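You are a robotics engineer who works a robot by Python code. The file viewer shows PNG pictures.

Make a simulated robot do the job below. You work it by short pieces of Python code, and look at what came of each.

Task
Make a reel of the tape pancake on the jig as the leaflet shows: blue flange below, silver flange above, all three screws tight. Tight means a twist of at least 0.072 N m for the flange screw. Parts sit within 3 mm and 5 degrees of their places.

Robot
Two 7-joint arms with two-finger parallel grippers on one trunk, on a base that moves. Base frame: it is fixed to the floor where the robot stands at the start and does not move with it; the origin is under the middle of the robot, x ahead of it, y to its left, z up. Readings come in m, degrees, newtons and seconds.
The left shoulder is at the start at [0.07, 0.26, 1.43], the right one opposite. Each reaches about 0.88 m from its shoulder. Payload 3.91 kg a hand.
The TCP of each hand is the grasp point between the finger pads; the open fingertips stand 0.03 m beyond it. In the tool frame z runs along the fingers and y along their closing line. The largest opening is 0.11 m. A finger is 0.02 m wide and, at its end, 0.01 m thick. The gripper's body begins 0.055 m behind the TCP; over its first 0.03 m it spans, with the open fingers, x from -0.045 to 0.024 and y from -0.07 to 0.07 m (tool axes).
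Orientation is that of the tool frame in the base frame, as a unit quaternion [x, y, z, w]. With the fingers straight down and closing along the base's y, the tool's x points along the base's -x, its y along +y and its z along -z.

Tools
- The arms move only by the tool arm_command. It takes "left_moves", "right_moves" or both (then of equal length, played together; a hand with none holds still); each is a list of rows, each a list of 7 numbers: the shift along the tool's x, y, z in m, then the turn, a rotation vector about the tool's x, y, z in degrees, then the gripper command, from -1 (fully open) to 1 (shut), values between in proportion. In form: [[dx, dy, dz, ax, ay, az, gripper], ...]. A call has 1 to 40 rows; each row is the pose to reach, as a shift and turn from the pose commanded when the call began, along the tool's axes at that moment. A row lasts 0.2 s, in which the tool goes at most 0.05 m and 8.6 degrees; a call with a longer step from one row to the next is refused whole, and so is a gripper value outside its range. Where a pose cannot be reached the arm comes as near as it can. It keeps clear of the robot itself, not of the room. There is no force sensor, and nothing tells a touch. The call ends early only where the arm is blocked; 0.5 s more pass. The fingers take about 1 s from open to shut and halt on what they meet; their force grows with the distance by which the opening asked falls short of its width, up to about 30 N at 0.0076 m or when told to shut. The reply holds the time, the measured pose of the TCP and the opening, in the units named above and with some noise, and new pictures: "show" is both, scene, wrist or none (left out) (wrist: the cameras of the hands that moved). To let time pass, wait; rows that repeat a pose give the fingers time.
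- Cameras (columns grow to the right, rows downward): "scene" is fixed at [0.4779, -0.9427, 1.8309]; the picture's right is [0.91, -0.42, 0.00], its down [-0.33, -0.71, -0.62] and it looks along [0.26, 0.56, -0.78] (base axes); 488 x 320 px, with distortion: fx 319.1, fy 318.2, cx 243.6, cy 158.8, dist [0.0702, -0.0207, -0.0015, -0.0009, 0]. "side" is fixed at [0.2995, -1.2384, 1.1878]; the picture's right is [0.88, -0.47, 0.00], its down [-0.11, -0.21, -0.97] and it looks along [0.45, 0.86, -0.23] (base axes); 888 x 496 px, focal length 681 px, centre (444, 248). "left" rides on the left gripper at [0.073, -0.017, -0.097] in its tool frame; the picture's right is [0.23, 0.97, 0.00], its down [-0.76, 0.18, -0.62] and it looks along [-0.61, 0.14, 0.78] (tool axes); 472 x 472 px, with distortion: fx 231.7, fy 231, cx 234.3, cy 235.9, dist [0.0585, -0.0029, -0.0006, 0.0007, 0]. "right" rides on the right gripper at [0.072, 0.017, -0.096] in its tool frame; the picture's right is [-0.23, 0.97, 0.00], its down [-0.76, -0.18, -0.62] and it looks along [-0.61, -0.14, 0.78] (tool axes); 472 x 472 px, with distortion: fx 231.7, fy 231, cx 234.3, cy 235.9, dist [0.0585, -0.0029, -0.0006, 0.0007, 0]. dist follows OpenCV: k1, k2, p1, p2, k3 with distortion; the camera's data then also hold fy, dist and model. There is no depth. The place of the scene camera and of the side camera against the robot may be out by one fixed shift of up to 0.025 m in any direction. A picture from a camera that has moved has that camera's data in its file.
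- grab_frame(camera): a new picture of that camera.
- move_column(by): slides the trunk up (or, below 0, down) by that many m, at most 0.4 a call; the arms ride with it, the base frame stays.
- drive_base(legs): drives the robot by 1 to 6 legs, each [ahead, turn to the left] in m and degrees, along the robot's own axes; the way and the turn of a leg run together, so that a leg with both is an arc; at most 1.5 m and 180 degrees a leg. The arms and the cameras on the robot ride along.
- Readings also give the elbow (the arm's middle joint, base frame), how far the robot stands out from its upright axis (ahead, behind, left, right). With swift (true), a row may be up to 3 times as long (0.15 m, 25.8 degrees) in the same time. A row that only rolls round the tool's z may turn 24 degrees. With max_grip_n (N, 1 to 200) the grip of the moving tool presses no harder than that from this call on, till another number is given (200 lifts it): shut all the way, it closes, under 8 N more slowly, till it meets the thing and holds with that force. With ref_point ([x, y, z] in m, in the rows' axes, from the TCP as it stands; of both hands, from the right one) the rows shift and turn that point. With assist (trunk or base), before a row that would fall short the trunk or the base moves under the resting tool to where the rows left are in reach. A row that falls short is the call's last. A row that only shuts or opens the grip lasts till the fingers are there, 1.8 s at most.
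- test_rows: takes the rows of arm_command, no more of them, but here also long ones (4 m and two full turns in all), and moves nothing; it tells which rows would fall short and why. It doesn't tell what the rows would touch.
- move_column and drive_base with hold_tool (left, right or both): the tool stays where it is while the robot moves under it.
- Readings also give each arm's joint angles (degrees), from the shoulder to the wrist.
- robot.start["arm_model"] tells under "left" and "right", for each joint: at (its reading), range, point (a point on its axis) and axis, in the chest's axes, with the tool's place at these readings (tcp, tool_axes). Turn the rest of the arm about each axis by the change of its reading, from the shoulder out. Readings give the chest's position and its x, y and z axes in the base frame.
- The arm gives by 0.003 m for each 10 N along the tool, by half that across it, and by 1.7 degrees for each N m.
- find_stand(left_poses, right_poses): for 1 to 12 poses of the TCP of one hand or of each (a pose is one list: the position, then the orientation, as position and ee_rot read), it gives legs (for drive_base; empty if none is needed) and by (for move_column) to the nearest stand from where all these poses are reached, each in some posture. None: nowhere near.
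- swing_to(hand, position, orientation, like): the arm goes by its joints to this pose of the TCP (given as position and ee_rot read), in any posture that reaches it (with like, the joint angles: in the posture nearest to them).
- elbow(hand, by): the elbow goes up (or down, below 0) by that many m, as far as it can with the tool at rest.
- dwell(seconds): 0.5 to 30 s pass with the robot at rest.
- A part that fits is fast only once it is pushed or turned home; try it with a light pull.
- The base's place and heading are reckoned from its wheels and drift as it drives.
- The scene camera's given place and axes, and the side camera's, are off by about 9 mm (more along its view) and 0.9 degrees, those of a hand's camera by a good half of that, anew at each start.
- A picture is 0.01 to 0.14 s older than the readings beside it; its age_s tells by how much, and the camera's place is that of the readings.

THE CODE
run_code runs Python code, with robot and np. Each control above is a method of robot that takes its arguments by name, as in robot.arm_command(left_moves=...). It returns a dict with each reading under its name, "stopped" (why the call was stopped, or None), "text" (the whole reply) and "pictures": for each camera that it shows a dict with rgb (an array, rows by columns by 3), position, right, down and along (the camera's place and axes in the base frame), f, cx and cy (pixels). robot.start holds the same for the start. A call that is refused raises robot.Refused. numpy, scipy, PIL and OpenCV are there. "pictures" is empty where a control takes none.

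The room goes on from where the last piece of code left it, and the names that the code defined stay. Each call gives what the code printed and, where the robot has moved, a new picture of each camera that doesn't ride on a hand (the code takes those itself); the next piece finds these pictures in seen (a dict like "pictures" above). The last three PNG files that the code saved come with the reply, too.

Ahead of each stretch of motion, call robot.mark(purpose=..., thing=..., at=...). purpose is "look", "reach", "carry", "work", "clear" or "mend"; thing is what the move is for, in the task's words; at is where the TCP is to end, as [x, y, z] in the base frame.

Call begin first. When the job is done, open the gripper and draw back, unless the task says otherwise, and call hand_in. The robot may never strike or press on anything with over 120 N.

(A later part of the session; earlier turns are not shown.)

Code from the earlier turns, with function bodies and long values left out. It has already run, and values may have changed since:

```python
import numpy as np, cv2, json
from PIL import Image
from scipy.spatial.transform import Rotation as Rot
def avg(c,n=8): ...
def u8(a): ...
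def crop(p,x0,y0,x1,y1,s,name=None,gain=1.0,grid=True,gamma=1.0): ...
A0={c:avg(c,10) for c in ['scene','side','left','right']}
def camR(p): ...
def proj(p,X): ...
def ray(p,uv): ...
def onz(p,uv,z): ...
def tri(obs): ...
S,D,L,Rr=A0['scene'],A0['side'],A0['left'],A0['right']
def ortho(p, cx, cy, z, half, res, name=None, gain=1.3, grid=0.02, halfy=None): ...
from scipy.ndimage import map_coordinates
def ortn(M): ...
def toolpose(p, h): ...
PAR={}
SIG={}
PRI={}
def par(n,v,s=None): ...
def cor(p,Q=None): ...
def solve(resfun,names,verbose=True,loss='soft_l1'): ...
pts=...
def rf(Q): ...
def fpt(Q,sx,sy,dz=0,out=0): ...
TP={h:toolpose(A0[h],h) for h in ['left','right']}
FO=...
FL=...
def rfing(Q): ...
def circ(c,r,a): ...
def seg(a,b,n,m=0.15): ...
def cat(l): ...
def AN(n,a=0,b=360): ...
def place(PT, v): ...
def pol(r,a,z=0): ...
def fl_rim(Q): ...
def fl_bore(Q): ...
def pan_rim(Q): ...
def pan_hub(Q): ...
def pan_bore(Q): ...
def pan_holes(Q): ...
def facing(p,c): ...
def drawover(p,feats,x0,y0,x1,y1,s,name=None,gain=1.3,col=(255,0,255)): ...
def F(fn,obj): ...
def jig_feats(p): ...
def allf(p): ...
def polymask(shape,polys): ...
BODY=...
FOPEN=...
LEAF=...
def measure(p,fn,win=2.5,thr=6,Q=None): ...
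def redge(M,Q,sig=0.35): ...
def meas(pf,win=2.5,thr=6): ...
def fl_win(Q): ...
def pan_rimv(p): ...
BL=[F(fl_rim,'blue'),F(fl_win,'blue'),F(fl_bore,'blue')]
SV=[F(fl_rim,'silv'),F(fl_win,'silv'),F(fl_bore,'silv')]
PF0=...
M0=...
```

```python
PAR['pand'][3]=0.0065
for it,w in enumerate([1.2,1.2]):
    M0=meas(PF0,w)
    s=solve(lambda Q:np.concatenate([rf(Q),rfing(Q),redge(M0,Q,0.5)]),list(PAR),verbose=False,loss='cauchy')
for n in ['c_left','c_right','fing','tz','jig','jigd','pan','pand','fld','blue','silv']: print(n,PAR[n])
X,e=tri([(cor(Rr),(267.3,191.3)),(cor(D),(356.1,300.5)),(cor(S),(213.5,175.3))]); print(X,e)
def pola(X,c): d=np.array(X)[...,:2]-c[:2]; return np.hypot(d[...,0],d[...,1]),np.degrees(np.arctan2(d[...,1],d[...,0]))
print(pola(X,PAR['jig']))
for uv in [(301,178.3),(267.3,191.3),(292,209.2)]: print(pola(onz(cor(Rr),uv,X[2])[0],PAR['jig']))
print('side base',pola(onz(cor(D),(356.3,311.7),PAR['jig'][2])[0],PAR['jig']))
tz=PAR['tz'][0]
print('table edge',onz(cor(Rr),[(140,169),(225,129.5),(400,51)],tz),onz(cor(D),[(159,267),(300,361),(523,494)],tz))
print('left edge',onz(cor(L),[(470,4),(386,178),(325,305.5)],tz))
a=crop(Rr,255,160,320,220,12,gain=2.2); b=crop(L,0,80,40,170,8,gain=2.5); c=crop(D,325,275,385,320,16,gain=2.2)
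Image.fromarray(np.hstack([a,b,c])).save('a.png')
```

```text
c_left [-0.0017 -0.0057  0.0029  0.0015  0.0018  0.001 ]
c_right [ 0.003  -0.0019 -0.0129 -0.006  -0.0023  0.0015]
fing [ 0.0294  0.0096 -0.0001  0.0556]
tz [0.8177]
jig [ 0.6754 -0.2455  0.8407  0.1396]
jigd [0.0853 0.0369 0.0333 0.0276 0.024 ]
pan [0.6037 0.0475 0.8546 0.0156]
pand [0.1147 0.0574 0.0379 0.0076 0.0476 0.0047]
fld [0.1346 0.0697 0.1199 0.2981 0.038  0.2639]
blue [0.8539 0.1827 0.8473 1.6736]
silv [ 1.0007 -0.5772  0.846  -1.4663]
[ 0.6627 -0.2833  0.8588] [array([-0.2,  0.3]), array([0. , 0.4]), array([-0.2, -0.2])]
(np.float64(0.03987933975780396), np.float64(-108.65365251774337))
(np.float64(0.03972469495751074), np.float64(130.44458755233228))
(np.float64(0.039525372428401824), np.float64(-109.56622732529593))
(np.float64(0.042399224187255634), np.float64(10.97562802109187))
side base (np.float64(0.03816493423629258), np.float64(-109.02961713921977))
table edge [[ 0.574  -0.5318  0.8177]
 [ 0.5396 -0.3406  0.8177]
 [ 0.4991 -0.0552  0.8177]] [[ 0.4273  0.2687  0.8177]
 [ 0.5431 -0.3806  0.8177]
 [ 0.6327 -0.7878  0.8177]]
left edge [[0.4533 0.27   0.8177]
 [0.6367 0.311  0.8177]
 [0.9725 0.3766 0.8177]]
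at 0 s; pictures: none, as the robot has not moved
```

View /workdir/runs/start0/a.png

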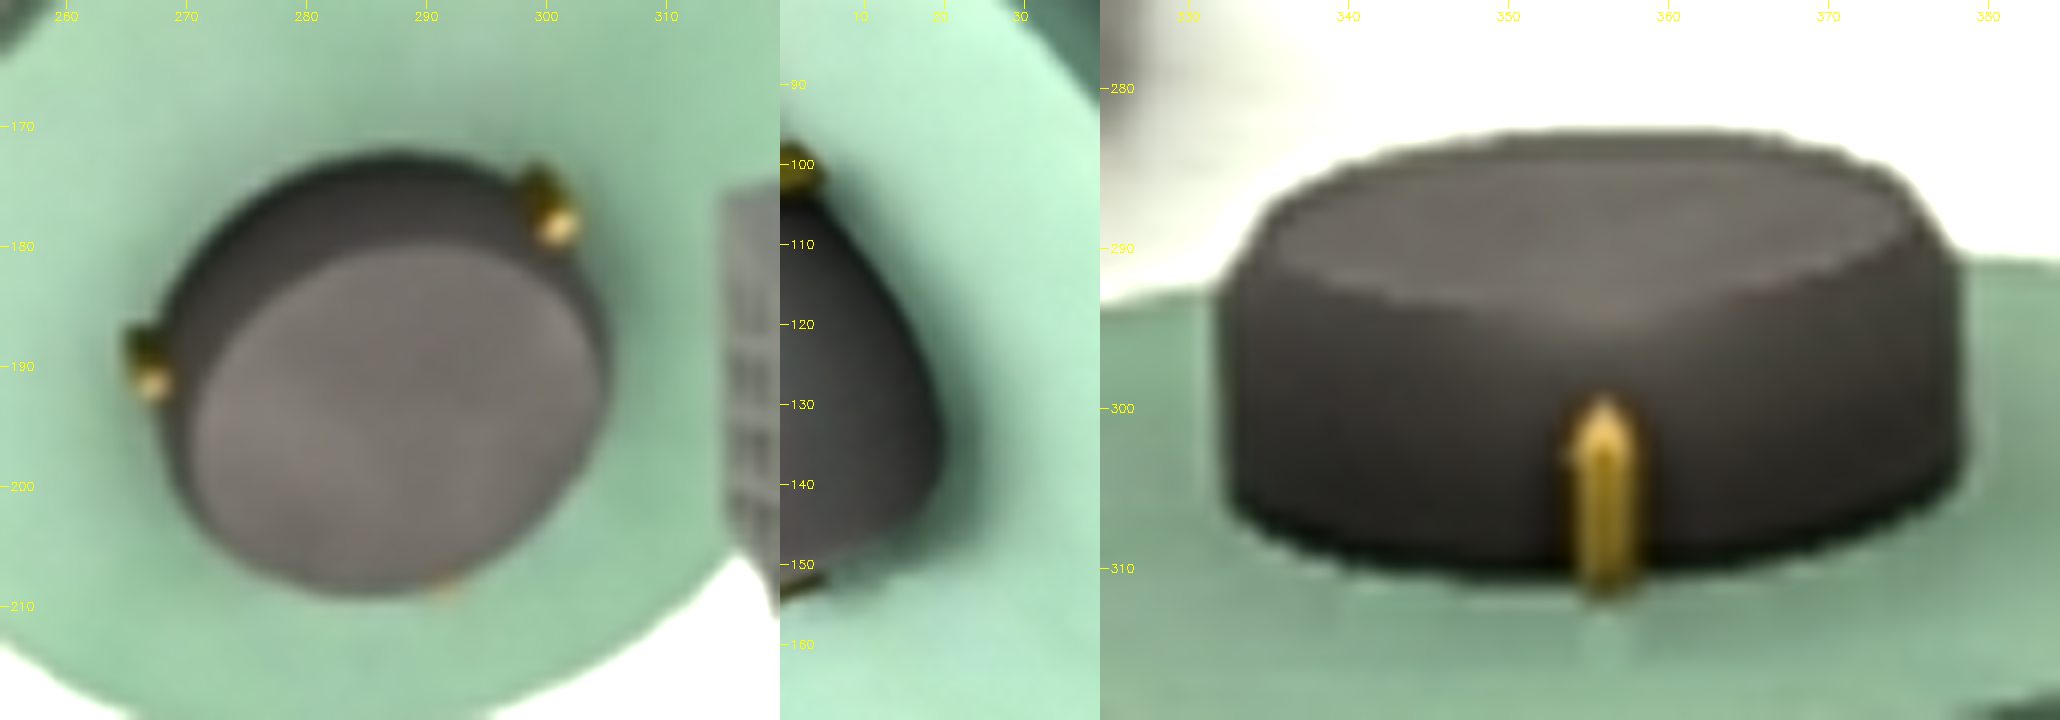

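```python
PAR['jig'][3]=PRI['jig'][3]=np.radians(10.9)
par('edge',[0.467,np.radians(10.9)],[.02,.05])
def edgef(Q):
    d,a=Q['edge']; n=np.array([np.cos(a),np.sin(a),0]); t=np.array([-n[1],n[0],0]); z=np.array([0,0,Q['tz'][0]])
    return seg(d*n+0.15*t+z,d*n-0.95*t+z,80,0)
for w in (4,2):
    Me=meas([(S,[edgef]),(D,[edgef]),(Rr,[edgef])],w)
    solve(lambda Q:redge(Me,Q),['edge'],loss='cauchy')
for m in Me: print(m['p']['cam'],np.median(redge([m],PAR,1)),np.median(abs(redge([m],PAR,1))))
print(np.degrees(PAR['edge'][1]))
AM=robot.start['arm_model']
def fk(h,q,full=False):
    m=AM[h]; R=np.eye(3); t=np.zeros(3); pts_=[]; ax=[]
    for i in range(7):
        a=np.array(m['axis'][i],float); a/=np.linalg.norm(a); p=np.array(m['point'][i])
        pts_.append(R@p+t); ax.append(R@a)
        Ri=Rot.from_rotvec(a*np.radians(q[i]-m['at'][i])).as_matrix()
        t=t+R@(p-Ri@p); R=R@Ri
    P_=R@np.array(m['tcp'])+t; Rt=R@ortn(np.array(m['tool_axes']).T)
    return (P_,Rt,np.array(pts_),np.array(ax)) if full else (P_,Rt)
def ik(h,P_,Rt,q0,w=0.0,it=60):
    rg=np.array(AM[h]['range']); q=np.array(q0,float); mid=rg.mean(1); half=(rg[:,1]-rg[:,0])/2
    for i in range(it):
        p,R,pt,ax=fk(h,q,True)
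        e=np.concatenate([P_-p,0.3*Rot.from_matrix(Rt@R.T).as_rotvec()])
        J=np.vstack([np.cross(ax,p-pt).T,0.3*ax.T])
        Ji=J.T@np.linalg.inv(J@J.T+1e-4*np.eye(6))
        dq=Ji@e
        if w and i<it-10: dq+=(np.eye(7)-np.linalg.pinv(J)@J)@(-w*((q-mid)/half)**3)
        dq=np.degrees(dq); dq*=min(1,15/(abs(dq).max()+1e-9))
        q=np.clip(q+dq,rg[:,0],rg[:,1])
        if not w and np.linalg.norm(e)<1e-4: break
    p,R=fk(h,q); err=np.linalg.norm(P_-p)+0.3*np.linalg.norm(Rot.from_matrix(Rt@R.T).as_rotvec())
    return q,err
def Rz(d): return Rot.from_euler('z',d,degrees=True).as_matrix()
RD=np.diag([-1.,1,-1])
def down(yaw): return Rz(yaw)@RD      # yaw 0: closing along y, camera towards -x
def side(az,yup=False):
    z=pol(1,np.radians(az)); y=np.array([0,0,1. if yup else -1.]); return np.stack([np.cross(y,z),y,z],1)
def tochest(st,P_,R):  # st = x,y,heading,chest z
    return Rz(-st[2])@(np.array(P_)-[st[0],st[1],st[3]]),Rz(-st[2])@R
def interp(P0,R0,P1,R1,n):
    rv=Rot.from_matrix(R1@R0.T).as_rotvec()
    return [(P0+(P1-P0)*s,Rot.from_rotvec(rv*s).as_matrix()@R0) for s in np.linspace(0,1,n+1)[1:]]
def follow(h,st,q,poses,n=8,w=0.1,show=True):
    P0,R0=fk(h,q)
    for nm,P_,R in poses:
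        P1,R1=tochest(st,P_,R); worst=0
        for p,r in interp(P0,R0,P1,R1,n):
            q,e=ik(h,p,r,q,w,25); worst=max(worst,e)
        P0,R0=P1,R1
        el=Rz(st[2])@fk(h,q,True)[2][3]+[st[0],st[1],st[3]]
        if show: print(h,nm,np.round(q),'err %.4f worst %.4f'%(e,worst),'elbow',np.round(el,2))
    return q
J=PAR['jig'][:3].copy(); nT=pol(1,np.radians(10.9)); tT=pol(1,np.radians(100.9))
def tab(n,t,z=0): return np.array([J[0],J[1],z])+n*nT+t*tT
st=[*tab(-0.5,-0.03)[:2],10.9,1.33]; print(st)
B=PAR['blue'];Pn=PAR['pan'];Sv=PAR['silv']
for yaw in (125.9,-54.1):
    print('blue yaw',yaw)
    q=follow('left',st,AM['left']['at'],[('blue',np.r_[B[:2],0.87]+pol(.127,np.radians(215.9)),down(yaw)),('jig',np.r_[J[:2],0.87]+pol(.127,np.radians(190.9)),down(yaw-25))])
    for yup in (False,True):
        follow('left',st,q,[('pan pre',np.r_[Pn[:2],0.85]-pol(.17,np.radians(38)),side(38,yup)),('pan',np.r_[Pn[:2],0.85]-pol(.124,np.radians(38)),side(38,yup)),('jig',np.r_[J[:2],0.865]-pol(.124,np.radians(-12)),side(-12,yup))])
for yaw in (66,-114):
    follow('right',st,AM['right']['at'],[('silv',np.r_[Sv[:2],0.87]+pol(.127,np.radians(156)),down(yaw)),('jig',np.r_[J[:2],0.88]+pol(.127,np.radians(190.9)),down(yaw+34.9))])
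```

```text
edge [0.4663 0.189 ] +- [0.0002 0.0003]
edge [0.4664 0.1887] +- [0.0002 0.0003]
scene 0.14280636721855866 0.15172544585089612
side -0.381926474757023 0.381926474757023
right 0.15278574725832605 0.15278574725832605
10.813411616769097
[np.float64(0.19012246478671208), np.float64(-0.36954109428680654), 10.9, 1.33]
blue yaw 125.9
left blue [ 44.   4.   2.  48.  39. -93.  72.] err 0.0000 worst 0.0000 elbow [ 0.48 -0.02  1.08]
left jig [  15.    2.  -54.  105.   32. -115.  114.] err 0.0063 worst 0.0063 elbow [ 0.32 -0.09  0.97]
left pan pre [  59.  -23. -147.  116.   -4. -115.  172.] err 0.8261 worst 0.8261 elbow [ 0.51 -0.21  1.13]
left pan [  63.  -23. -147.  117.   -3. -115.  172.] err 0.8447 worst 0.8447 elbow [ 0.53 -0.21  1.15]
left jig [  81.  -23. -147.  115.    7. -115.  172.] err 0.5122 worst 0.7854 elbow [ 0.57 -0.2   1.25]
left pan pre [  42.   17. -137.  101.  -18. -115.   82.] err 0.2616 worst 0.2616 elbow [0.42 0.03 1.04]
left pan [  48.   19. -139.   98.  -18. -115.   83.] err 0.1920 worst 0.2516 elbow [0.44 0.05 1.07]
left jig [  55.   -4. -147.   96.  -55. -115.  108.] err 0.1322 worst 0.1915 elbow [ 0.51 -0.08  1.09]
blue yaw -54.1
left blue [ 41.   8.  12.  52. -24. -94. -55.] err 0.0000 worst 0.0000 elbow [0.46 0.01 1.07]
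left jig [   9.   -3.  -42.  106.    9. -114.  -56.] err 0.0000 worst 0.0000 elbow [ 0.29 -0.12  0.96]
left pan pre [  41.   18. -135.  101.  -21. -115.  -97.] err 0.2650 worst 0.2654 elbow [0.41 0.03 1.04]
left pan [  47.   20. -136.   98.  -21. -115.  -96.] err 0.1951 worst 0.2545 elbow [0.43 0.05 1.06]
left jig [  55.   -4. -147.   96.  -55. -115.  -72.] err 0.1324 worst 0.1948 elbow [ 0.51 -0.08  1.09]
left pan pre [  42.   17. -137.  101.  -18. -115.   82.] err 0.2619 worst 0.2619 elbow [0.42 0.03 1.04]
left pan [  48.   19. -139.   98.  -18. -115.   83.] err 0.1920 worst 0.2516 elbow [0.44 0.05 1.07]
left jig [  55.   -4. -147.   96.  -55. -115.  108.] err 0.1322 worst 0.1915 elbow [ 0.51 -0.08  1.09]
right silv [  75.   11. -109.   27.  -66.   12.   57.] err 0.0000 worst 0.0000 elbow [ 0.67 -0.58  1.22]
right jig [  74.   -7. -110.   93.  -73.  -17.  100.] err 0.0000 worst 0.0000 elbow [ 0.64 -0.47  1.22]
right silv [ 41.   2.   3.  53.  -9. -95. 130.] err 0.0000 worst 0.1822 elbow [ 0.58 -0.58  1.07]
right jig [  19.   -5.  -59.   99.   33. -115.  118.] err 0.0063 worst 0.0063 elbow [ 0.43 -0.53  0.98]
at 0 s; pictures: none, as the robot has not moved
```

```python
rng=np.random.default_rng(0)
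def margin(h,q):
    rg=np.array(AM[h]['range']); return np.minimum(q-rg[:,0],rg[:,1]-q)
def sols(h,st,P_,R,n=14):
    P1,R1=tochest(st,P_,R); rg=np.array(AM[h]['range']); out=[]
    for i in range(n):
        q0=rg[:,0]+(rg[:,1]-rg[:,0])*rng.uniform(0.15,0.85,7)
        q,e=ik(h,P1,R1,q0,0.15,50)
        if e<0.002 and all(abs(q-o).max()>25 for o in out): out.append(q)
    out.sort(key=lambda q:-margin(h,q)[:6].min())
    return out
def showsol(h,st,nm,P_,R,k=2):
    ss=sols(h,st,P_,R)
    if not ss: print(h,nm,'NONE')
    for q in ss[:k]:
        el=Rz(st[2])@fk(h,q,True)[2][3]+[st[0],st[1],st[3]]
        print(h,nm,np.round(q),'margin %.0f'%margin(h,q)[:6].min(),'elbow',np.round(el,2))
for st in ([*tab(-0.5,-0.03)[:2],10.9,1.40],[*tab(-0.56,0.0)[:2],10.9,1.33]):
    print(np.round(st,3))
    showsol('left',st,'blue',np.r_[B[:2],0.87]+pol(.127,np.radians(215.9)),down(-54.1))
    showsol('left',st,'bluejig',np.r_[J[:2],0.87]+pol(.127,np.radians(190.9)),down(-79.1))
    showsol('left',st,'panpre',np.r_[Pn[:2],0.85]-pol(.17,np.radians(38)),side(38))
    showsol('left',st,'panjig',np.r_[J[:2],0.865]-pol(.124,np.radians(-12)),side(-12))
    showsol('left',st,'panjigback',np.r_[J[:2],0.865]-pol(.18,np.radians(-12)),side(-12))
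    showsol('right',st,'panpre',np.r_[Pn[:2],0.85]-pol(.17,np.radians(38)),side(38))
    showsol('right',st,'panjig',np.r_[J[:2],0.865]-pol(.124,np.radians(-12)),side(-12))
    showsol('right',st,'silv',np.r_[Sv[:2],0.87]+pol(.127,np.radians(156)),down(66))
    showsol('left',st,'drive',np.r_[J[:2],1.02],down(0))
    showsol('right',st,'drive',np.r_[J[:2],1.02],down(0))
```

```text
[ 0.19 -0.37 10.9   1.4 ]
left blue [  46.    3.   12.   31.   27.  -75. -102.] margin 26 elbow [ 0.49 -0.02  1.16]
left blue [ 48.  13.  -3.  25. -35. -71. -40.] margin 23 elbow [0.48 0.04 1.18]
left bluejig [   7.   -2.  -43.   95.   15. -102.  -62.] margin 13 elbow [ 0.28 -0.12  1.03]
left bluejig [  61.    3. -106.   89.  -71.  -29.   85.] margin 13 elbow [ 0.53 -0.05  1.21]
left panpre [-23.  -8. -16.  76.  48.  34. 105.] margin 15 elbow [ 0.1  -0.18  1.04]
left panpre [-26. -17.   3.  80.  22.  40.  89.] margin 6 elbow [ 0.1  -0.23  1.06]
left panjig [-11.  12. -48.  80.  29.  24. 102.] margin 35 elbow [ 0.15 -0.05  1.03]
left panjig [-20.   1. -19.  81.  -6.  27.  82.] margin 24 elbow [ 0.11 -0.12  1.03]
left panjigback [-17.  16. -50.  84.  33.  27. 103.] margin 39 elbow [ 0.11 -0.03  1.04]
left panjigback [-26.   4. -19.  85.  -5.  30.  83.] margin 27 elbow [ 0.07 -0.11  1.05]
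right panpre NONE
right panjig NONE
right silv [ 49.   7.  -7.  25. -32. -71. -25.] margin 23 elbow [ 0.62 -0.6   1.18]
right silv [ 46.  -1.   4.  32.  18. -77. -75.] margin 22 elbow [ 0.59 -0.55  1.16]
left drive [  82.    3. -101.   83.  -77.   -6.  159.] margin 7 elbow [ 0.58 -0.04  1.34]
right drive [  94.  -11. -125.   79.  -56.   10. -168.] margin 12 elbow [ 0.65 -0.45  1.41]
[ 0.126 -0.351 10.9    1.33 ]
left blue [ 61.   6.   3.  13.  -2. -74. -70.] margin 11 elbow [0.47 0.02 1.17]
left bluejig [  73.   -1. -106.   85.  -73.  -16.   86.] margin 11 elbow [ 0.5  -0.05  1.21]
left bluejig [  14.  -12.  -30.   93.   -9. -111.  -49.] margin 4 elbow [ 0.27 -0.15  0.98]
left panpre [-19.  -5. -28.  89.  55.  19.  95.] margin 18 elbow [ 0.06 -0.15  0.97]
left panjig [ -3.  14. -55.  90.  34.   8. 102.] margin 37 elbow [ 0.13 -0.02  0.96]
left panjig [-13.   4. -31.  92.   8.  11.  88.] margin 27 elbow [ 0.09 -0.08  0.95]
left panjigback [-12.  16. -51.  97.  30.  11.  98.] margin 39 elbow [ 0.07 -0.01  0.96]
left panjigback [-25.  -7.  -8.  97. -18.  13.  76.] margin 16 elbow [ 0.03 -0.15  0.98]
right panpre NONE
right panjig NONE
right silv NONE
left drive [  90.   -4. -102.   66.  -80.    5.  150.] margin 4 elbow [ 0.52 -0.07  1.33]
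right drive [ 105.  -10. -133.   75.  -48.   25. -170.] margin 13 elbow [ 0.58 -0.44  1.41]
right drive [ 88.  -4. -97.  64. -83.   1. 169.] margin 1 elbow [ 0.6  -0.47  1.31]
at 0 s; pictures: none, as the robot has not moved
```

```python
st=[*tab(-0.485,-0.03)[:2],10.9,1.43]; print(np.round(st,3))
showsol('left',st,'blue',np.r_[B[:2],0.865]+pol(.127,np.radians(215.9)),down(-54.1))
showsol('left',st,'bluejig hi',np.r_[J[:2],0.92]+pol(.127,np.radians(190.9)),down(-79.1))
showsol('left',st,'panpre',np.r_[Pn[:2],0.85]-pol(.17,np.radians(38)),side(38))
showsol('left',st,'pan',np.r_[Pn[:2],0.85]-pol(.124,np.radians(38)),side(38))
showsol('left',st,'panjig',np.r_[J[:2],0.865]-pol(.124,np.radians(-12)),side(-12))
showsol('right',st,'silv',np.r_[Sv[:2],0.87]+pol(.127,np.radians(156)),down(66))
showsol('right',st,'silvjig',np.r_[J[:2],0.88]+pol(.127,np.radians(190.9)),down(100.9))
showsol('right',st,'screw',np.r_[0.66,-0.48,0.873],down(100.9))
showsol('right',st,'driver',np.r_[0.76,-0.62,0.85],down(93))
for a in (70.9,190.9,310.9): showsol('left',st,'drive',np.r_[J[:2],1.03]+pol(.0476,np.radians(a)),down(0),1)
def pq(P_,R): return [float(v) for v in np.r_[P_,Rot.from_matrix(R).as_quat()]]
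r=robot.find_stand(left_poses=[pq(np.r_[B[:2],0.865]+pol(.127,np.radians(215.9)),down(-54.1)),pq(np.r_[J[:2],0.87]+pol(.127,np.radians(190.9)),down(-79.1)),
   pq(np.r_[Pn[:2],0.85]-pol(.17,np.radians(38)),side(38)),pq(np.r_[J[:2],0.865]-pol(.124,np.radians(-12)),side(-12)),pq(np.r_[J[:2],1.03]+pol(.0476,np.radians(310.9)),down(0))],
   right_poses=[pq(np.r_[Sv[:2],0.87]+pol(.127,np.radians(156)),down(66)),pq(np.r_[J[:2],0.88]+pol(.127,np.radians(190.9)),down(100.9)),pq(np.r_[0.66,-0.48,0.873],down(100.9))])
print(r['text'])
```

```text
[ 0.205 -0.367 10.9    1.43 ]
left blue [ 43.   5.  11.  30.  14. -73. -90.] margin 28 elbow [ 0.49 -0.01  1.18]
left blue [ 45.  12.  -2.  24. -27. -68. -47.] margin 22 elbow [0.49 0.03 1.19]
left bluejig hi [  64.    3. -108.   95.  -72.  -28.   92.] margin 12 elbow [ 0.56 -0.04  1.26]
left bluejig hi [   2.   -5.  -33.  101.  -12. -106.  -45.] margin 9 elbow [ 0.27 -0.14  1.06]
left panpre [-21. -10. -13.  66.  48.  41. 110.] margin 13 elbow [ 0.13 -0.19  1.07]
left panpre [-23. -21.  15.  72.   6.  47.  82.] margin 2 elbow [ 0.14 -0.24  1.09]
left pan [-16.  -6. -16.  64.  52.  35. 113.] margin 17 elbow [ 0.16 -0.16  1.06]
left pan [-18. -20.  19.  71.   4.  43.  81.] margin 3 elbow [ 0.16 -0.23  1.08]
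left panjig [-16.   6. -33.  73.  13.  33.  93.] margin 29 elbow [ 0.14 -0.09  1.06]
left panjig [-18. -13.  12.  69. -44.  27.  56.] margin 10 elbow [ 0.16 -0.19  1.07]
right silv [ 46.   6.  -7.  25. -26. -69. -30.] margin 23 elbow [ 0.62 -0.59  1.19]
right silv [ 45.  -2.   7.  28.  21. -71. -79.] margin 21 elbow [ 0.6  -0.55  1.18]
right silvjig [ 11.  -7. -57.  84.  41. -98. -74.] margin 16 elbow [ 0.39 -0.52  1.07]
right silvjig [  55.   -5. -102.   77.  -73.  -32.   81.] margin 11 elbow [ 0.61 -0.49  1.21]
right screw [  4.   2. -18.  94.  22. -98. -94.] margin 17 elbow [ 0.38 -0.6   1.05]
right screw [ 54.  27. -94.  88. -67. -31.  55.] margin 17 elbow [ 0.63 -0.7   1.22]
right driver [ 19.   9.  15.  67. -55. -86. -44.] margin 29 elbow [ 0.48 -0.65  1.09]
right driver [  16.    2.    8.   73.   25.  -89. -115.] margin 25 elbow [ 0.46 -0.6   1.08]
left drive [  79.    9. -100.   83.  -77.  -10.  154.] margin 7 elbow [ 0.58 -0.    1.35]
left drive [  80.    4. -104.   96.  -76.  -12.  171.] margin 8 elbow [ 0.59 -0.03  1.36]
left drive [ 77.  -4. -97.  70. -80. -10. 153.] margin 4 elbow [ 0.59 -0.08  1.34]
legs: [[0.0, -53.1], [0.375, 0.0], [0.0, 68.1]]
by: -0.3
at 0 s; pictures: scene, side
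```

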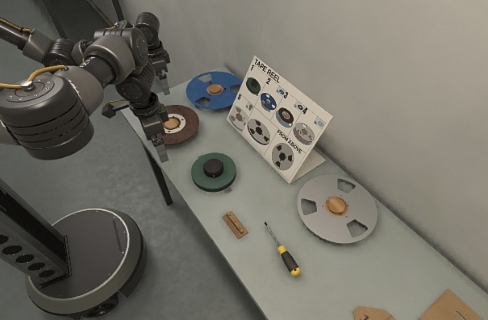

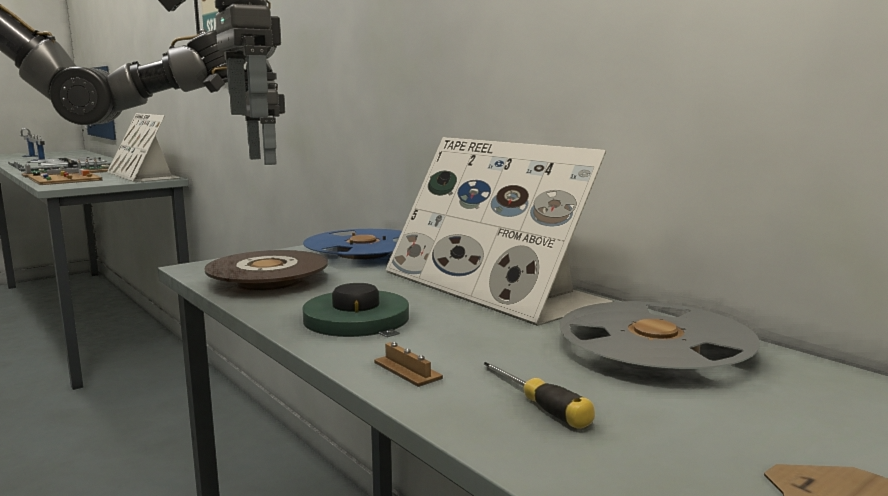

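```python
tg=tab(-0.49,-0.05)[:2]; x0,y0,h0=robot.start['robot x, y, heading']
d=tg-[x0,y0]; a=np.degrees(np.arctan2(d[1],d[0]))
robot.mark(purpose='reach',thing='blue flange',at=[0.751,0.108,0.865])
r=robot.drive_base(legs=[[0,float(a-h0)],[float(np.linalg.norm(d)),0],[0,float(10.9-a)]])
print(r['text']); LAST=r
def snap(c,n=10,stand='A'):
    p=avg(c,n); p['cam']=c
    if c in('left','right'):
        p['stand']=stand; p['mask']=polymask(p['rgb'].shape,[BODY[c]]+FOPEN[c])
    return p
L1=snap('left');R1=snap('right')
crop(L1,0,0,472,340,2,'a.png');crop(R1,0,0,472,340,2,'b.png');
```

```text
t: 8.9
left_position: [0.7857, -0.2155, 1.0805]
left_ee_rot: [-0.098, 0.995, -0.001, 0.001]
left_opening: 0.1099
left_joint angles: [40.6, -14.0, -14.7, 71.5, -1.6, -114.1, 21.7]
left_elbow: [0.4977, -0.1675, 1.171]
right_position: [0.761, -0.6042, 1.1764]
right_ee_rot: [-0.097, 0.995, 0.0, 0.0]
right_opening: 0.11
right_joint angles: [100.1, 43.7, -103.5, 105.8, -81.8, 5.3, 151.7]
right_elbow: [0.6542, -0.8104, 1.4721]
trunk travel left (down, up): [-0.94, 0.0]
robot x, y, heading: [0.2041, -0.3924, 11.2]
stands out: [0.657, 0.284, 0.328, 0.575]
chest position: [0.2022, -0.39, 1.4304]
chest axes: [[0.9811, 0.1936, 0.0], [-0.1936, 0.9811, 0.0007], [0.0002, -0.0006, 1.0]]
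at 9 s; pictures: scene, side, a.png, b.png
```

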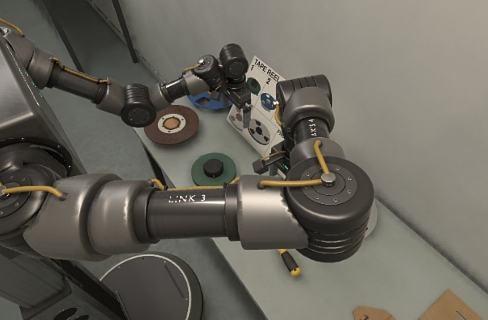

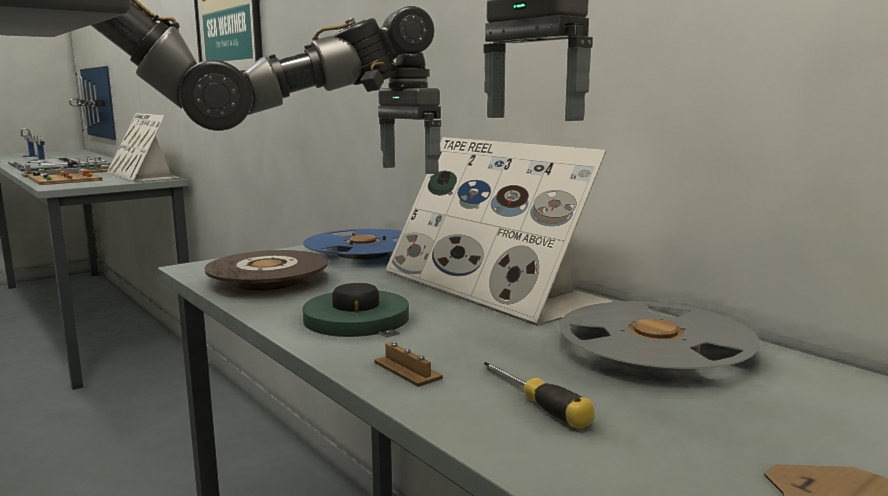

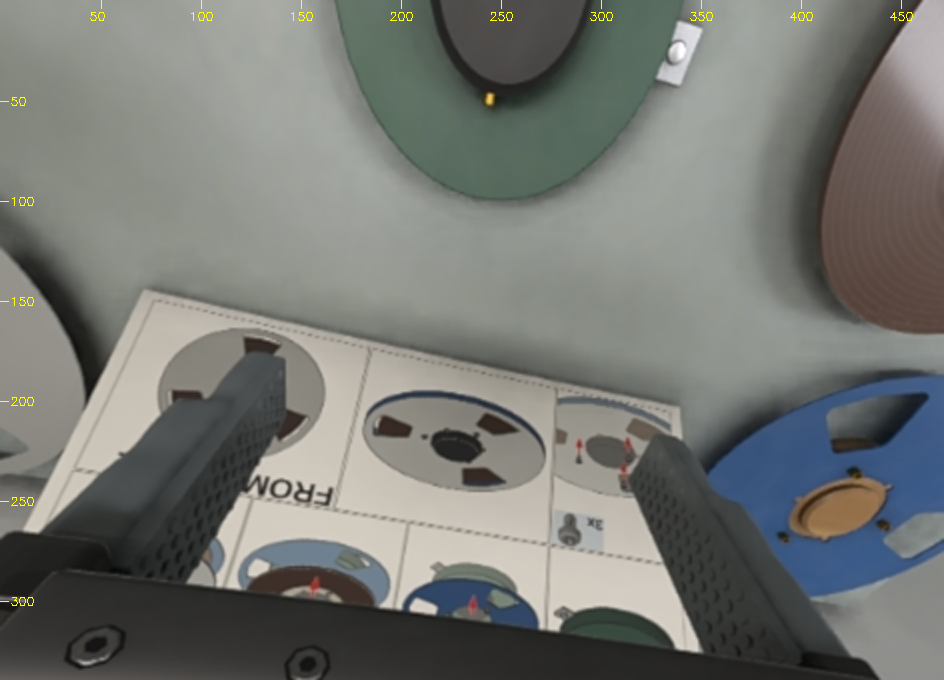

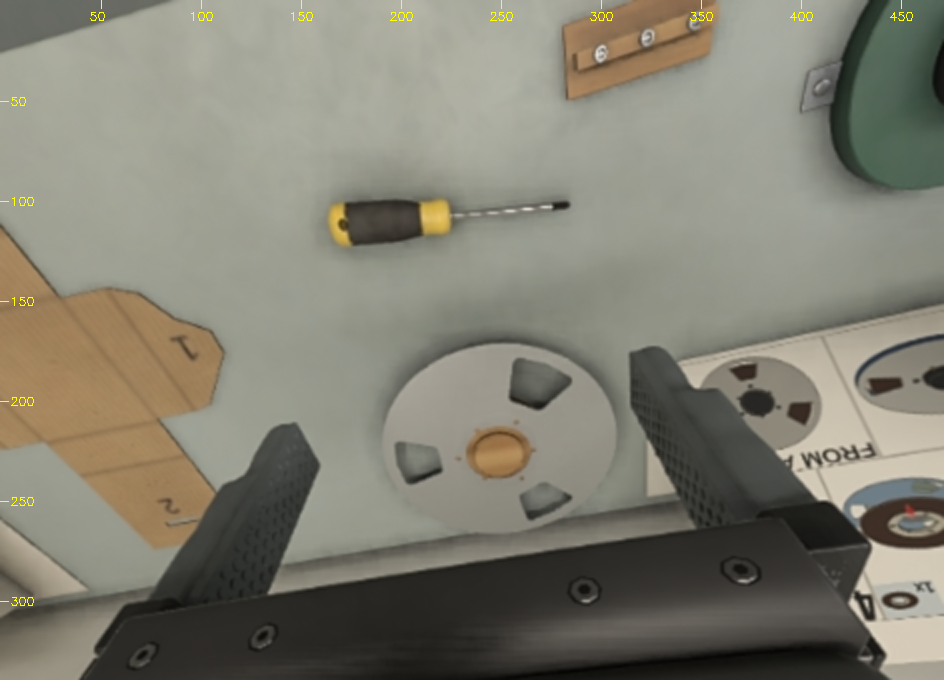

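```python
del L1['stand'],R1['stand']
for h,p in (('left',L1),('right',R1)): t,R=toolpose(p,h); print(h,t,t-r[h+'_position'],Rot.from_matrix(R).as_quat())
L['stand']=Rr['stand']='0'; par('b_0',np.zeros(6),[.02,.02,.0007,.0005,.0005,.02])
def standT(Q,nm,X):
    b=Q['b_'+nm]; o=np.array([0.68,-0.245,0.85]); return o+Rot.from_rotvec(b[3:]).as_matrix()@(X-o)+b[:3]
def rfing(Q):
    r=[]
    for h,p,sx,sy,uv in FO:
        t,R=TP[h]; r.append((proj(cor(p,Q),standT(Q,'0',t+R@fpt(Q,sx,sy)))[0]-uv)/0.5)
    for h,p,sx,sy,uv in FL:
        t,R=TP[h]; a,b=proj(cor(p,Q),[standT(Q,'0',t+R@fpt(Q,sx,sy)),standT(Q,'0',t+R@fpt(Q,sx,sy,0.055))]); d=(b-a)/np.linalg.norm(b-a)
        r.append([(d[0]*(uv[1]-a[1])-d[1]*(uv[0]-a[0]))/0.6])
    return np.concatenate(r)
D1=snap('side')
drawover(L1,allf(L1),130,0,472,310,4,'a.png');drawover(R1,allf(R1),150,0,472,280,4,'b.png');
a=crop(D1,370,0,600,185,6,'c.png',gain=1.6)
```

```text
left [ 0.7878 -0.216   1.0802] [ 0.0021 -0.0005 -0.0003] [-0.097   0.9953 -0.0002  0.0001]
right [ 0.7609 -0.6054  1.1776] [-0.0001 -0.0012  0.0012] [-0.0966  0.9953 -0.0001 -0.0007]
at 9 s; pictures: a.png, b.png, c.png
```

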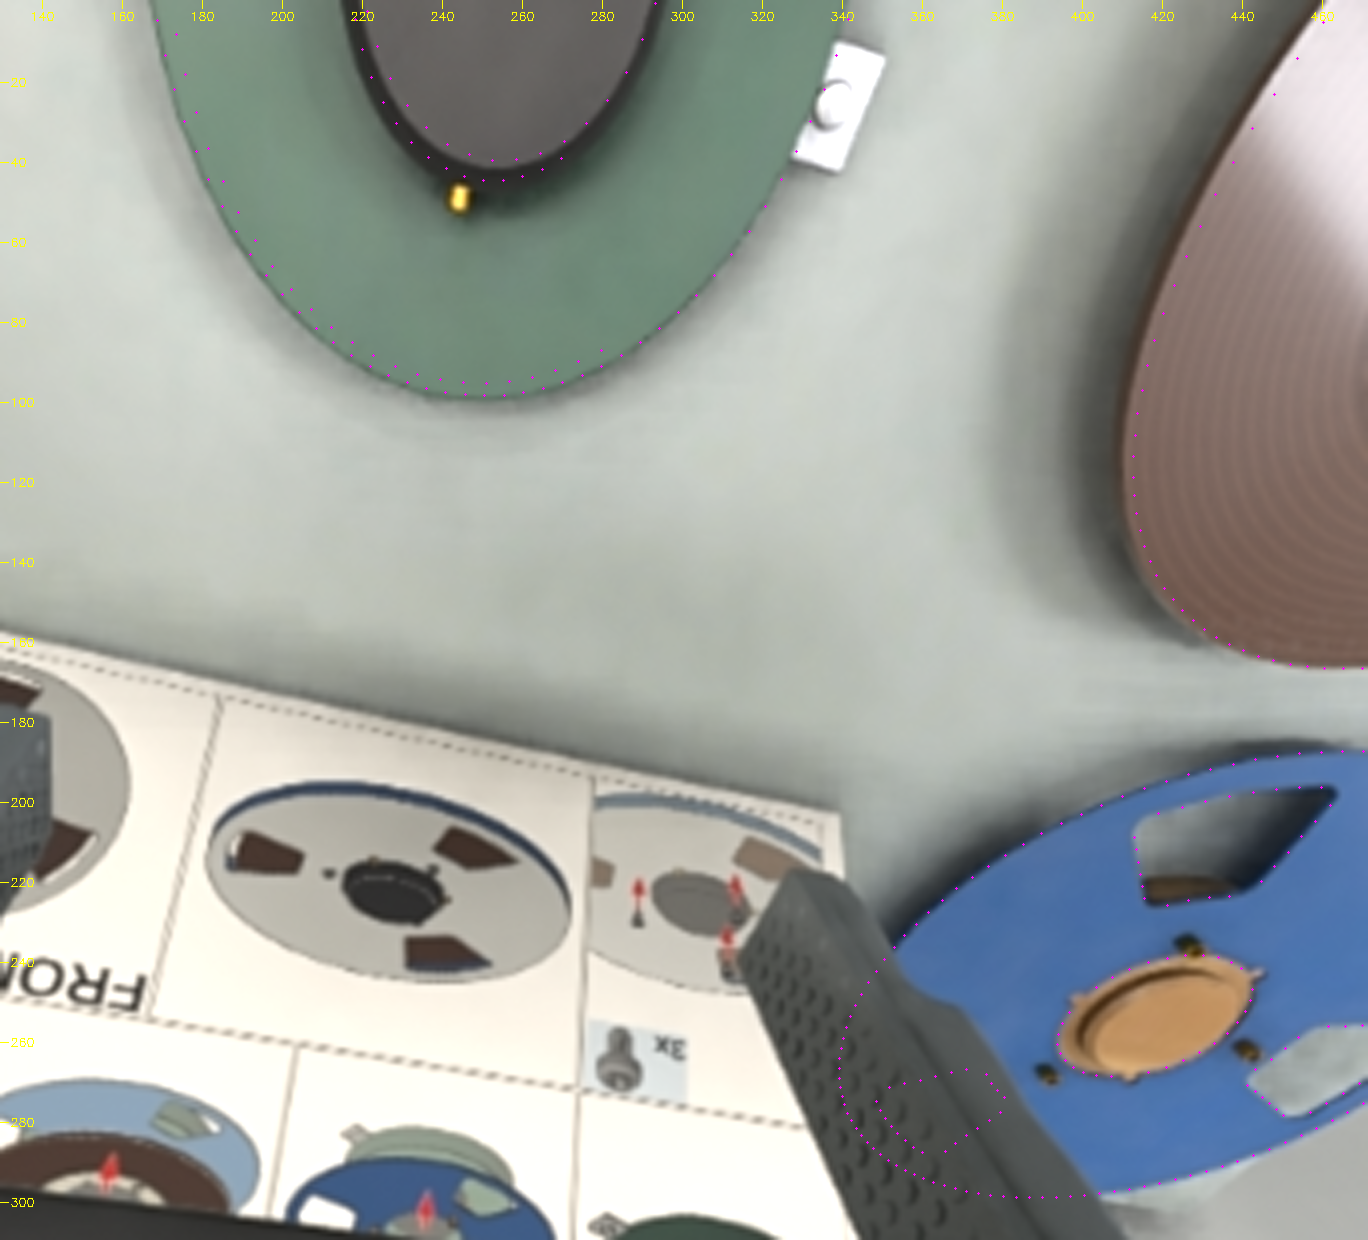

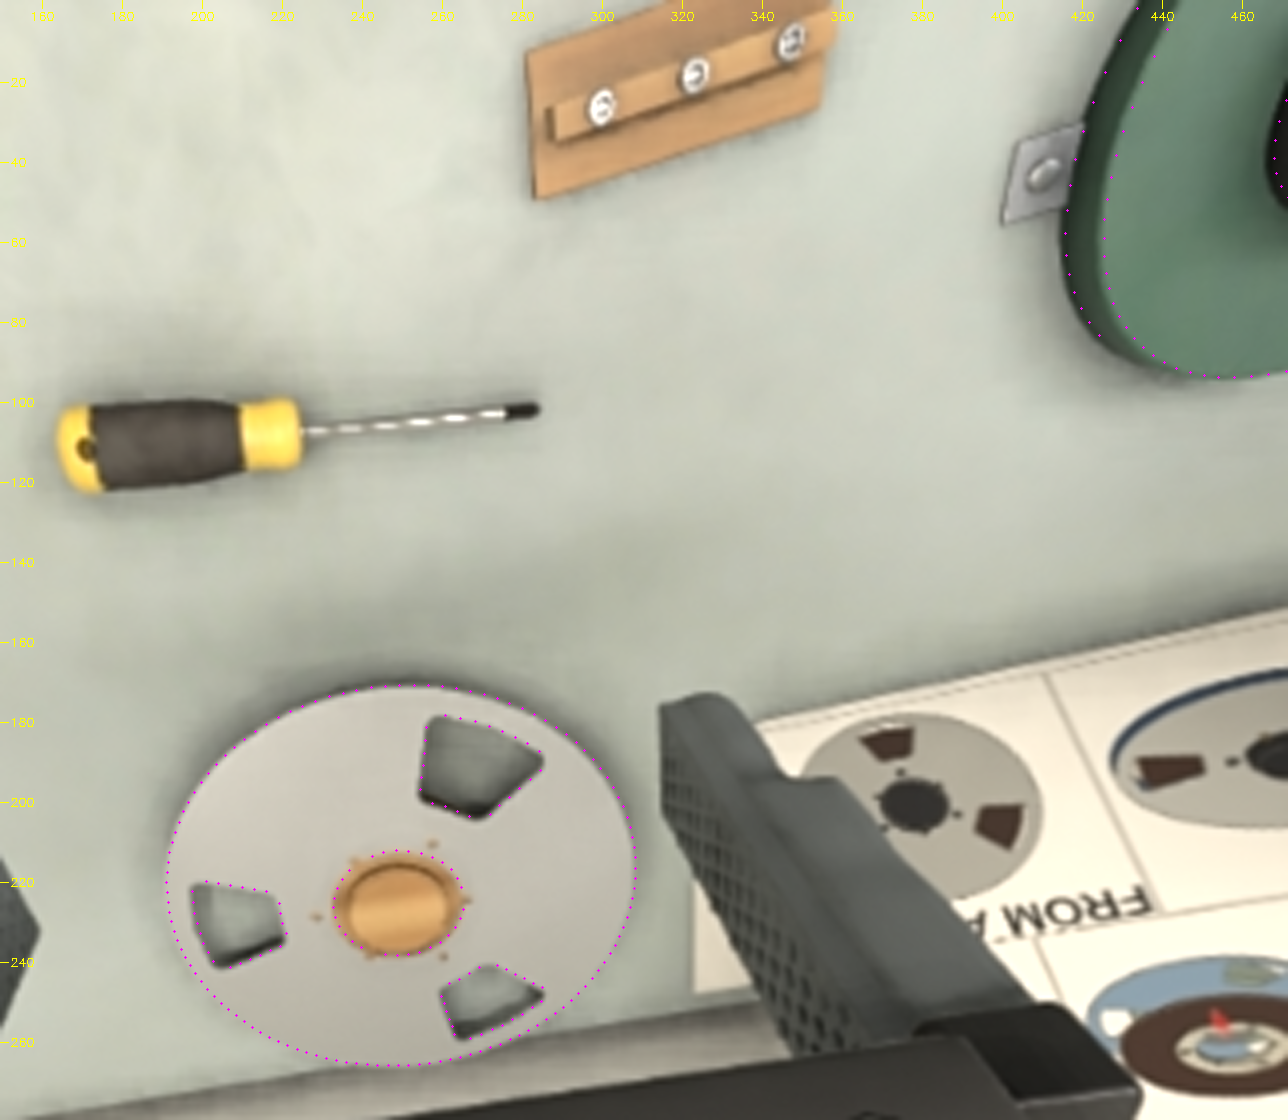

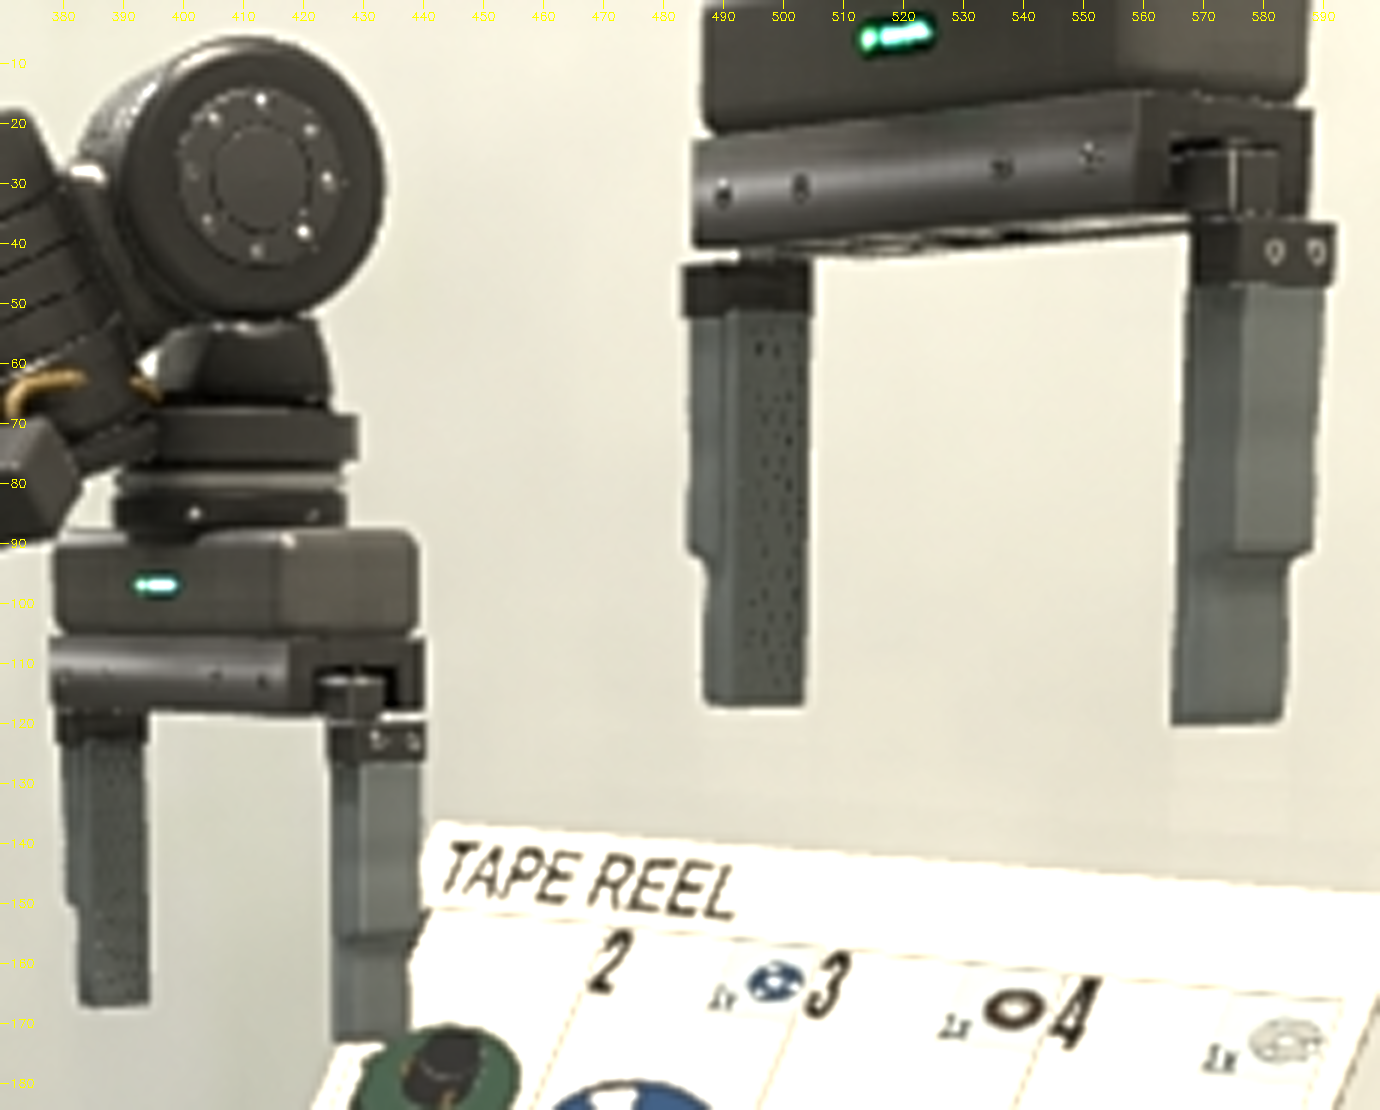

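```python
FO2=[(toolpose(R1,'right'),D1,-1,1,(503.5,117.1)),(toolpose(R1,'right'),D1,1,-1,(564.6,120.2)),(toolpose(L1,'left'),D1,-1,1,(394.3,166.8)),(toolpose(L1,'left'),D1,1,-1,(424.8,173.0))]
def rfing2(Q): return np.concatenate([(proj(cor(p,Q),t+R@fpt(Q,sx,sy))[0]-uv)/0.4 for (t,R),p,sx,sy,uv in FO2])
print(rfing2(PAR)*0.4)
pts['s1'].append((R1,(347,10.3)));pts['s2'].append((R1,(323,18.2)));pts['s3'].append((R1,(299.7,26)));pts['tip'].append((R1,(284.4,101.7)))
pts['tab'].append((R1,(410.3,43)));pts['tab2'].append((L1,(337.5,25.3)));pts['lc'].append((L1,(71.8,144.5)));pts['lcl'].append((L1,(339.3,202.7)))
def panv(p):
    a=facing(cor(p),PAR['pan'])
    return [lambda Q:circ(Q['pan'][:3],Q['pand'][0],AN(60,a+100,a+260)),lambda Q:circ(Q['pan'][:3]-[0,0,Q['pand'][3]],Q['pand'][0],AN(50,a-60,a+60))]
jl=jig_feats(L1)
PF1=[(L1,BL+SV[:1]+panv(L1)+[jl[0],jl[3]]),(R1,SV+jig_feats(R1)[:3])]
def base_res(Q): return np.concatenate([rf(Q),rfing(Q),rfing2(Q)])
solve(base_res,list(PAR),verbose=False)
PAR_keep=None
for it,w in enumerate([3,2,1.2]):
    M1=meas(PF1,w)
    s=solve(lambda Q:np.concatenate([base_res(Q),redge(M0+M1,Q,0.5)]),list(PAR),verbose=it==2,loss='cauchy')
for m in M1:
    r_=redge([m],PAR,1); print(m['p']['cam'],len(r_),np.round([np.median(r_),np.median(abs(r_))],2),end='; ')
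print(np.round(rfing(PAR)*.5,1),np.round(rfing2(PAR)*0.4,1))
```

```text
[ 0.3263 -1.7441 -0.523  -1.9303  0.0713 -0.8647 -0.3679 -0.6696]
c_scene [ 0.0102  0.0087  0.0032 -0.0051 -0.0064  0.0106] +- [0.002  0.0016 0.0018 0.0011 0.0016 0.0013]
c_side [ 0.0136  0.0106  0.0002  0.0083 -0.      0.0078] +- [0.0015 0.0015 0.0015 0.0006 0.0013 0.0007]
c_left [-0.001  -0.0063  0.0025 -0.0026 -0.0019  0.0031] +- [0.0003 0.0009 0.0012 0.001  0.0012 0.001 ]
c_right [ 0.0034 -0.0012 -0.014  -0.0039 -0.0037  0.0054] +- [0.0003 0.001  0.0012 0.0011 0.0011 0.0009]
p_sp [ 0.678  -0.2444  0.8688] +- [0.0011 0.0011 0.0018]
p_pp [0.6041 0.0472 0.8566] +- [0.001  0.0008 0.0018]
p_bp [0.8546 0.1804 0.8546] +- [0.0016 0.0015 0.0019]
p_svp [ 1.0004 -0.5778  0.854 ] +- [0.0022 0.002  0.002 ]
p_s1 [ 0.6542 -0.4498  0.8468] +- [0.0007 0.0007 0.0017]
p_s2 [ 0.6595 -0.4793  0.8468] +- [0.0008 0.0007 0.0017]
p_s3 [ 0.6649 -0.5091  0.8465] +- [0.0008 0.0007 0.0016]
p_tip [ 0.7558 -0.516   0.8234] +- [0.0009 0.0008 0.0017]
p_lc [ 0.9149 -0.4161  0.8203] +- [0.001  0.0007 0.0017]
p_lcl [ 0.8345 -0.0004  0.8232] +- [0.0011 0.0009 0.0018]
p_lt [0.983  0.0267 1.0844] +- [0.0022 0.0037 0.0018]
p_lt2 [ 1.0621 -0.3882  1.0837] +- [0.0021 0.0022 0.0017]
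p_tab [ 0.6934 -0.3401  0.8223] +- [0.0008 0.0009 0.0017]
p_tab2 [ 0.6595 -0.1518  0.821 ] +- [0.0008 0.0006 0.0018]
p_h1 [0.6532 0.048  0.8572] +- [0.001  0.0008 0.0017]
p_h2 [0.5825 0.0062 0.8568] +- [0.0008 0.0007 0.0017]
fing [ 0.0295  0.0097 -0.0001  0.0559] +- [0.0014 0.0001 0.0005 0.0002]
fth [0.007] +- [0.003]
tz [0.8188] +- [0.0015]
jig [ 0.6772 -0.2454  0.8418  0.1902] +- [0.0006 0.0003 0.0015 0.3   ]
jigd [0.0854 0.0373 0.0334 0.0276 0.024 ] +- [0.0001 0.0002 0.0001 0.0002 0.01  ]
pan [0.6057 0.0475 0.8566 0.0135] +- [0.0008 0.0005 0.0015 0.0031]
pand [0.114  0.0571 0.0377 0.0079 0.0473 0.0047] +- [0.0002 0.0001 0.0001 0.0002 0.0001 0.0001]
fld [0.1345 0.0696 0.1202 0.2968 0.038  0.2644] +- [0.0002 0.0002 0.0002 0.0022 0.0001 0.0035]
blue [0.8561 0.182  0.8488 1.674 ] +- [0.0008 0.0007 0.0015 0.0021]
silv [ 1.0011 -0.5786  0.8462 -1.4701] +- [0.0008 0.0004 0.0015 0.002 ]
edge [0.467  0.1902] +- [0.02 0.05]
b_0 [ 0.0023  0.0003  0.0001 -0.0006  0.0003  0.0016] +- [0.0005 0.0004 0.0003 0.0004 0.0005 0.0006]
left 38 [-0.05  0.15]; left 39 [0.06 0.23]; left 30 [0.06 0.19]; left 24 [-0.12  0.31]; left 30 [0.5 0.5]; left 42 [-0.31  0.38]; left 15 [-0.08  0.18]; right 105 [-0.02  0.06]; right 72 [-0.04  0.18]; right 30 [-0.02  0.19]; right 26 [0.23 0.37]; right 15 [-0.15  0.37]; right 4 [-0.29  0.29]; [-0.9  0.1 -0.1  0.4  0.6  0.2  0.2 -0.1  0.3  0.   0.4 -0.2 -0.8 -0.6 -0.4 -1.8 -0.3  1.2 -1.   1.1  0.3  0.4  0.1 -0.4 -0.1 -0.1] [-1.1 -0.9 -1.6 -1.2 -1.2 -0.1 -1.4  0.1]
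at 9 s; pictures: none, as the robot has not moved
```

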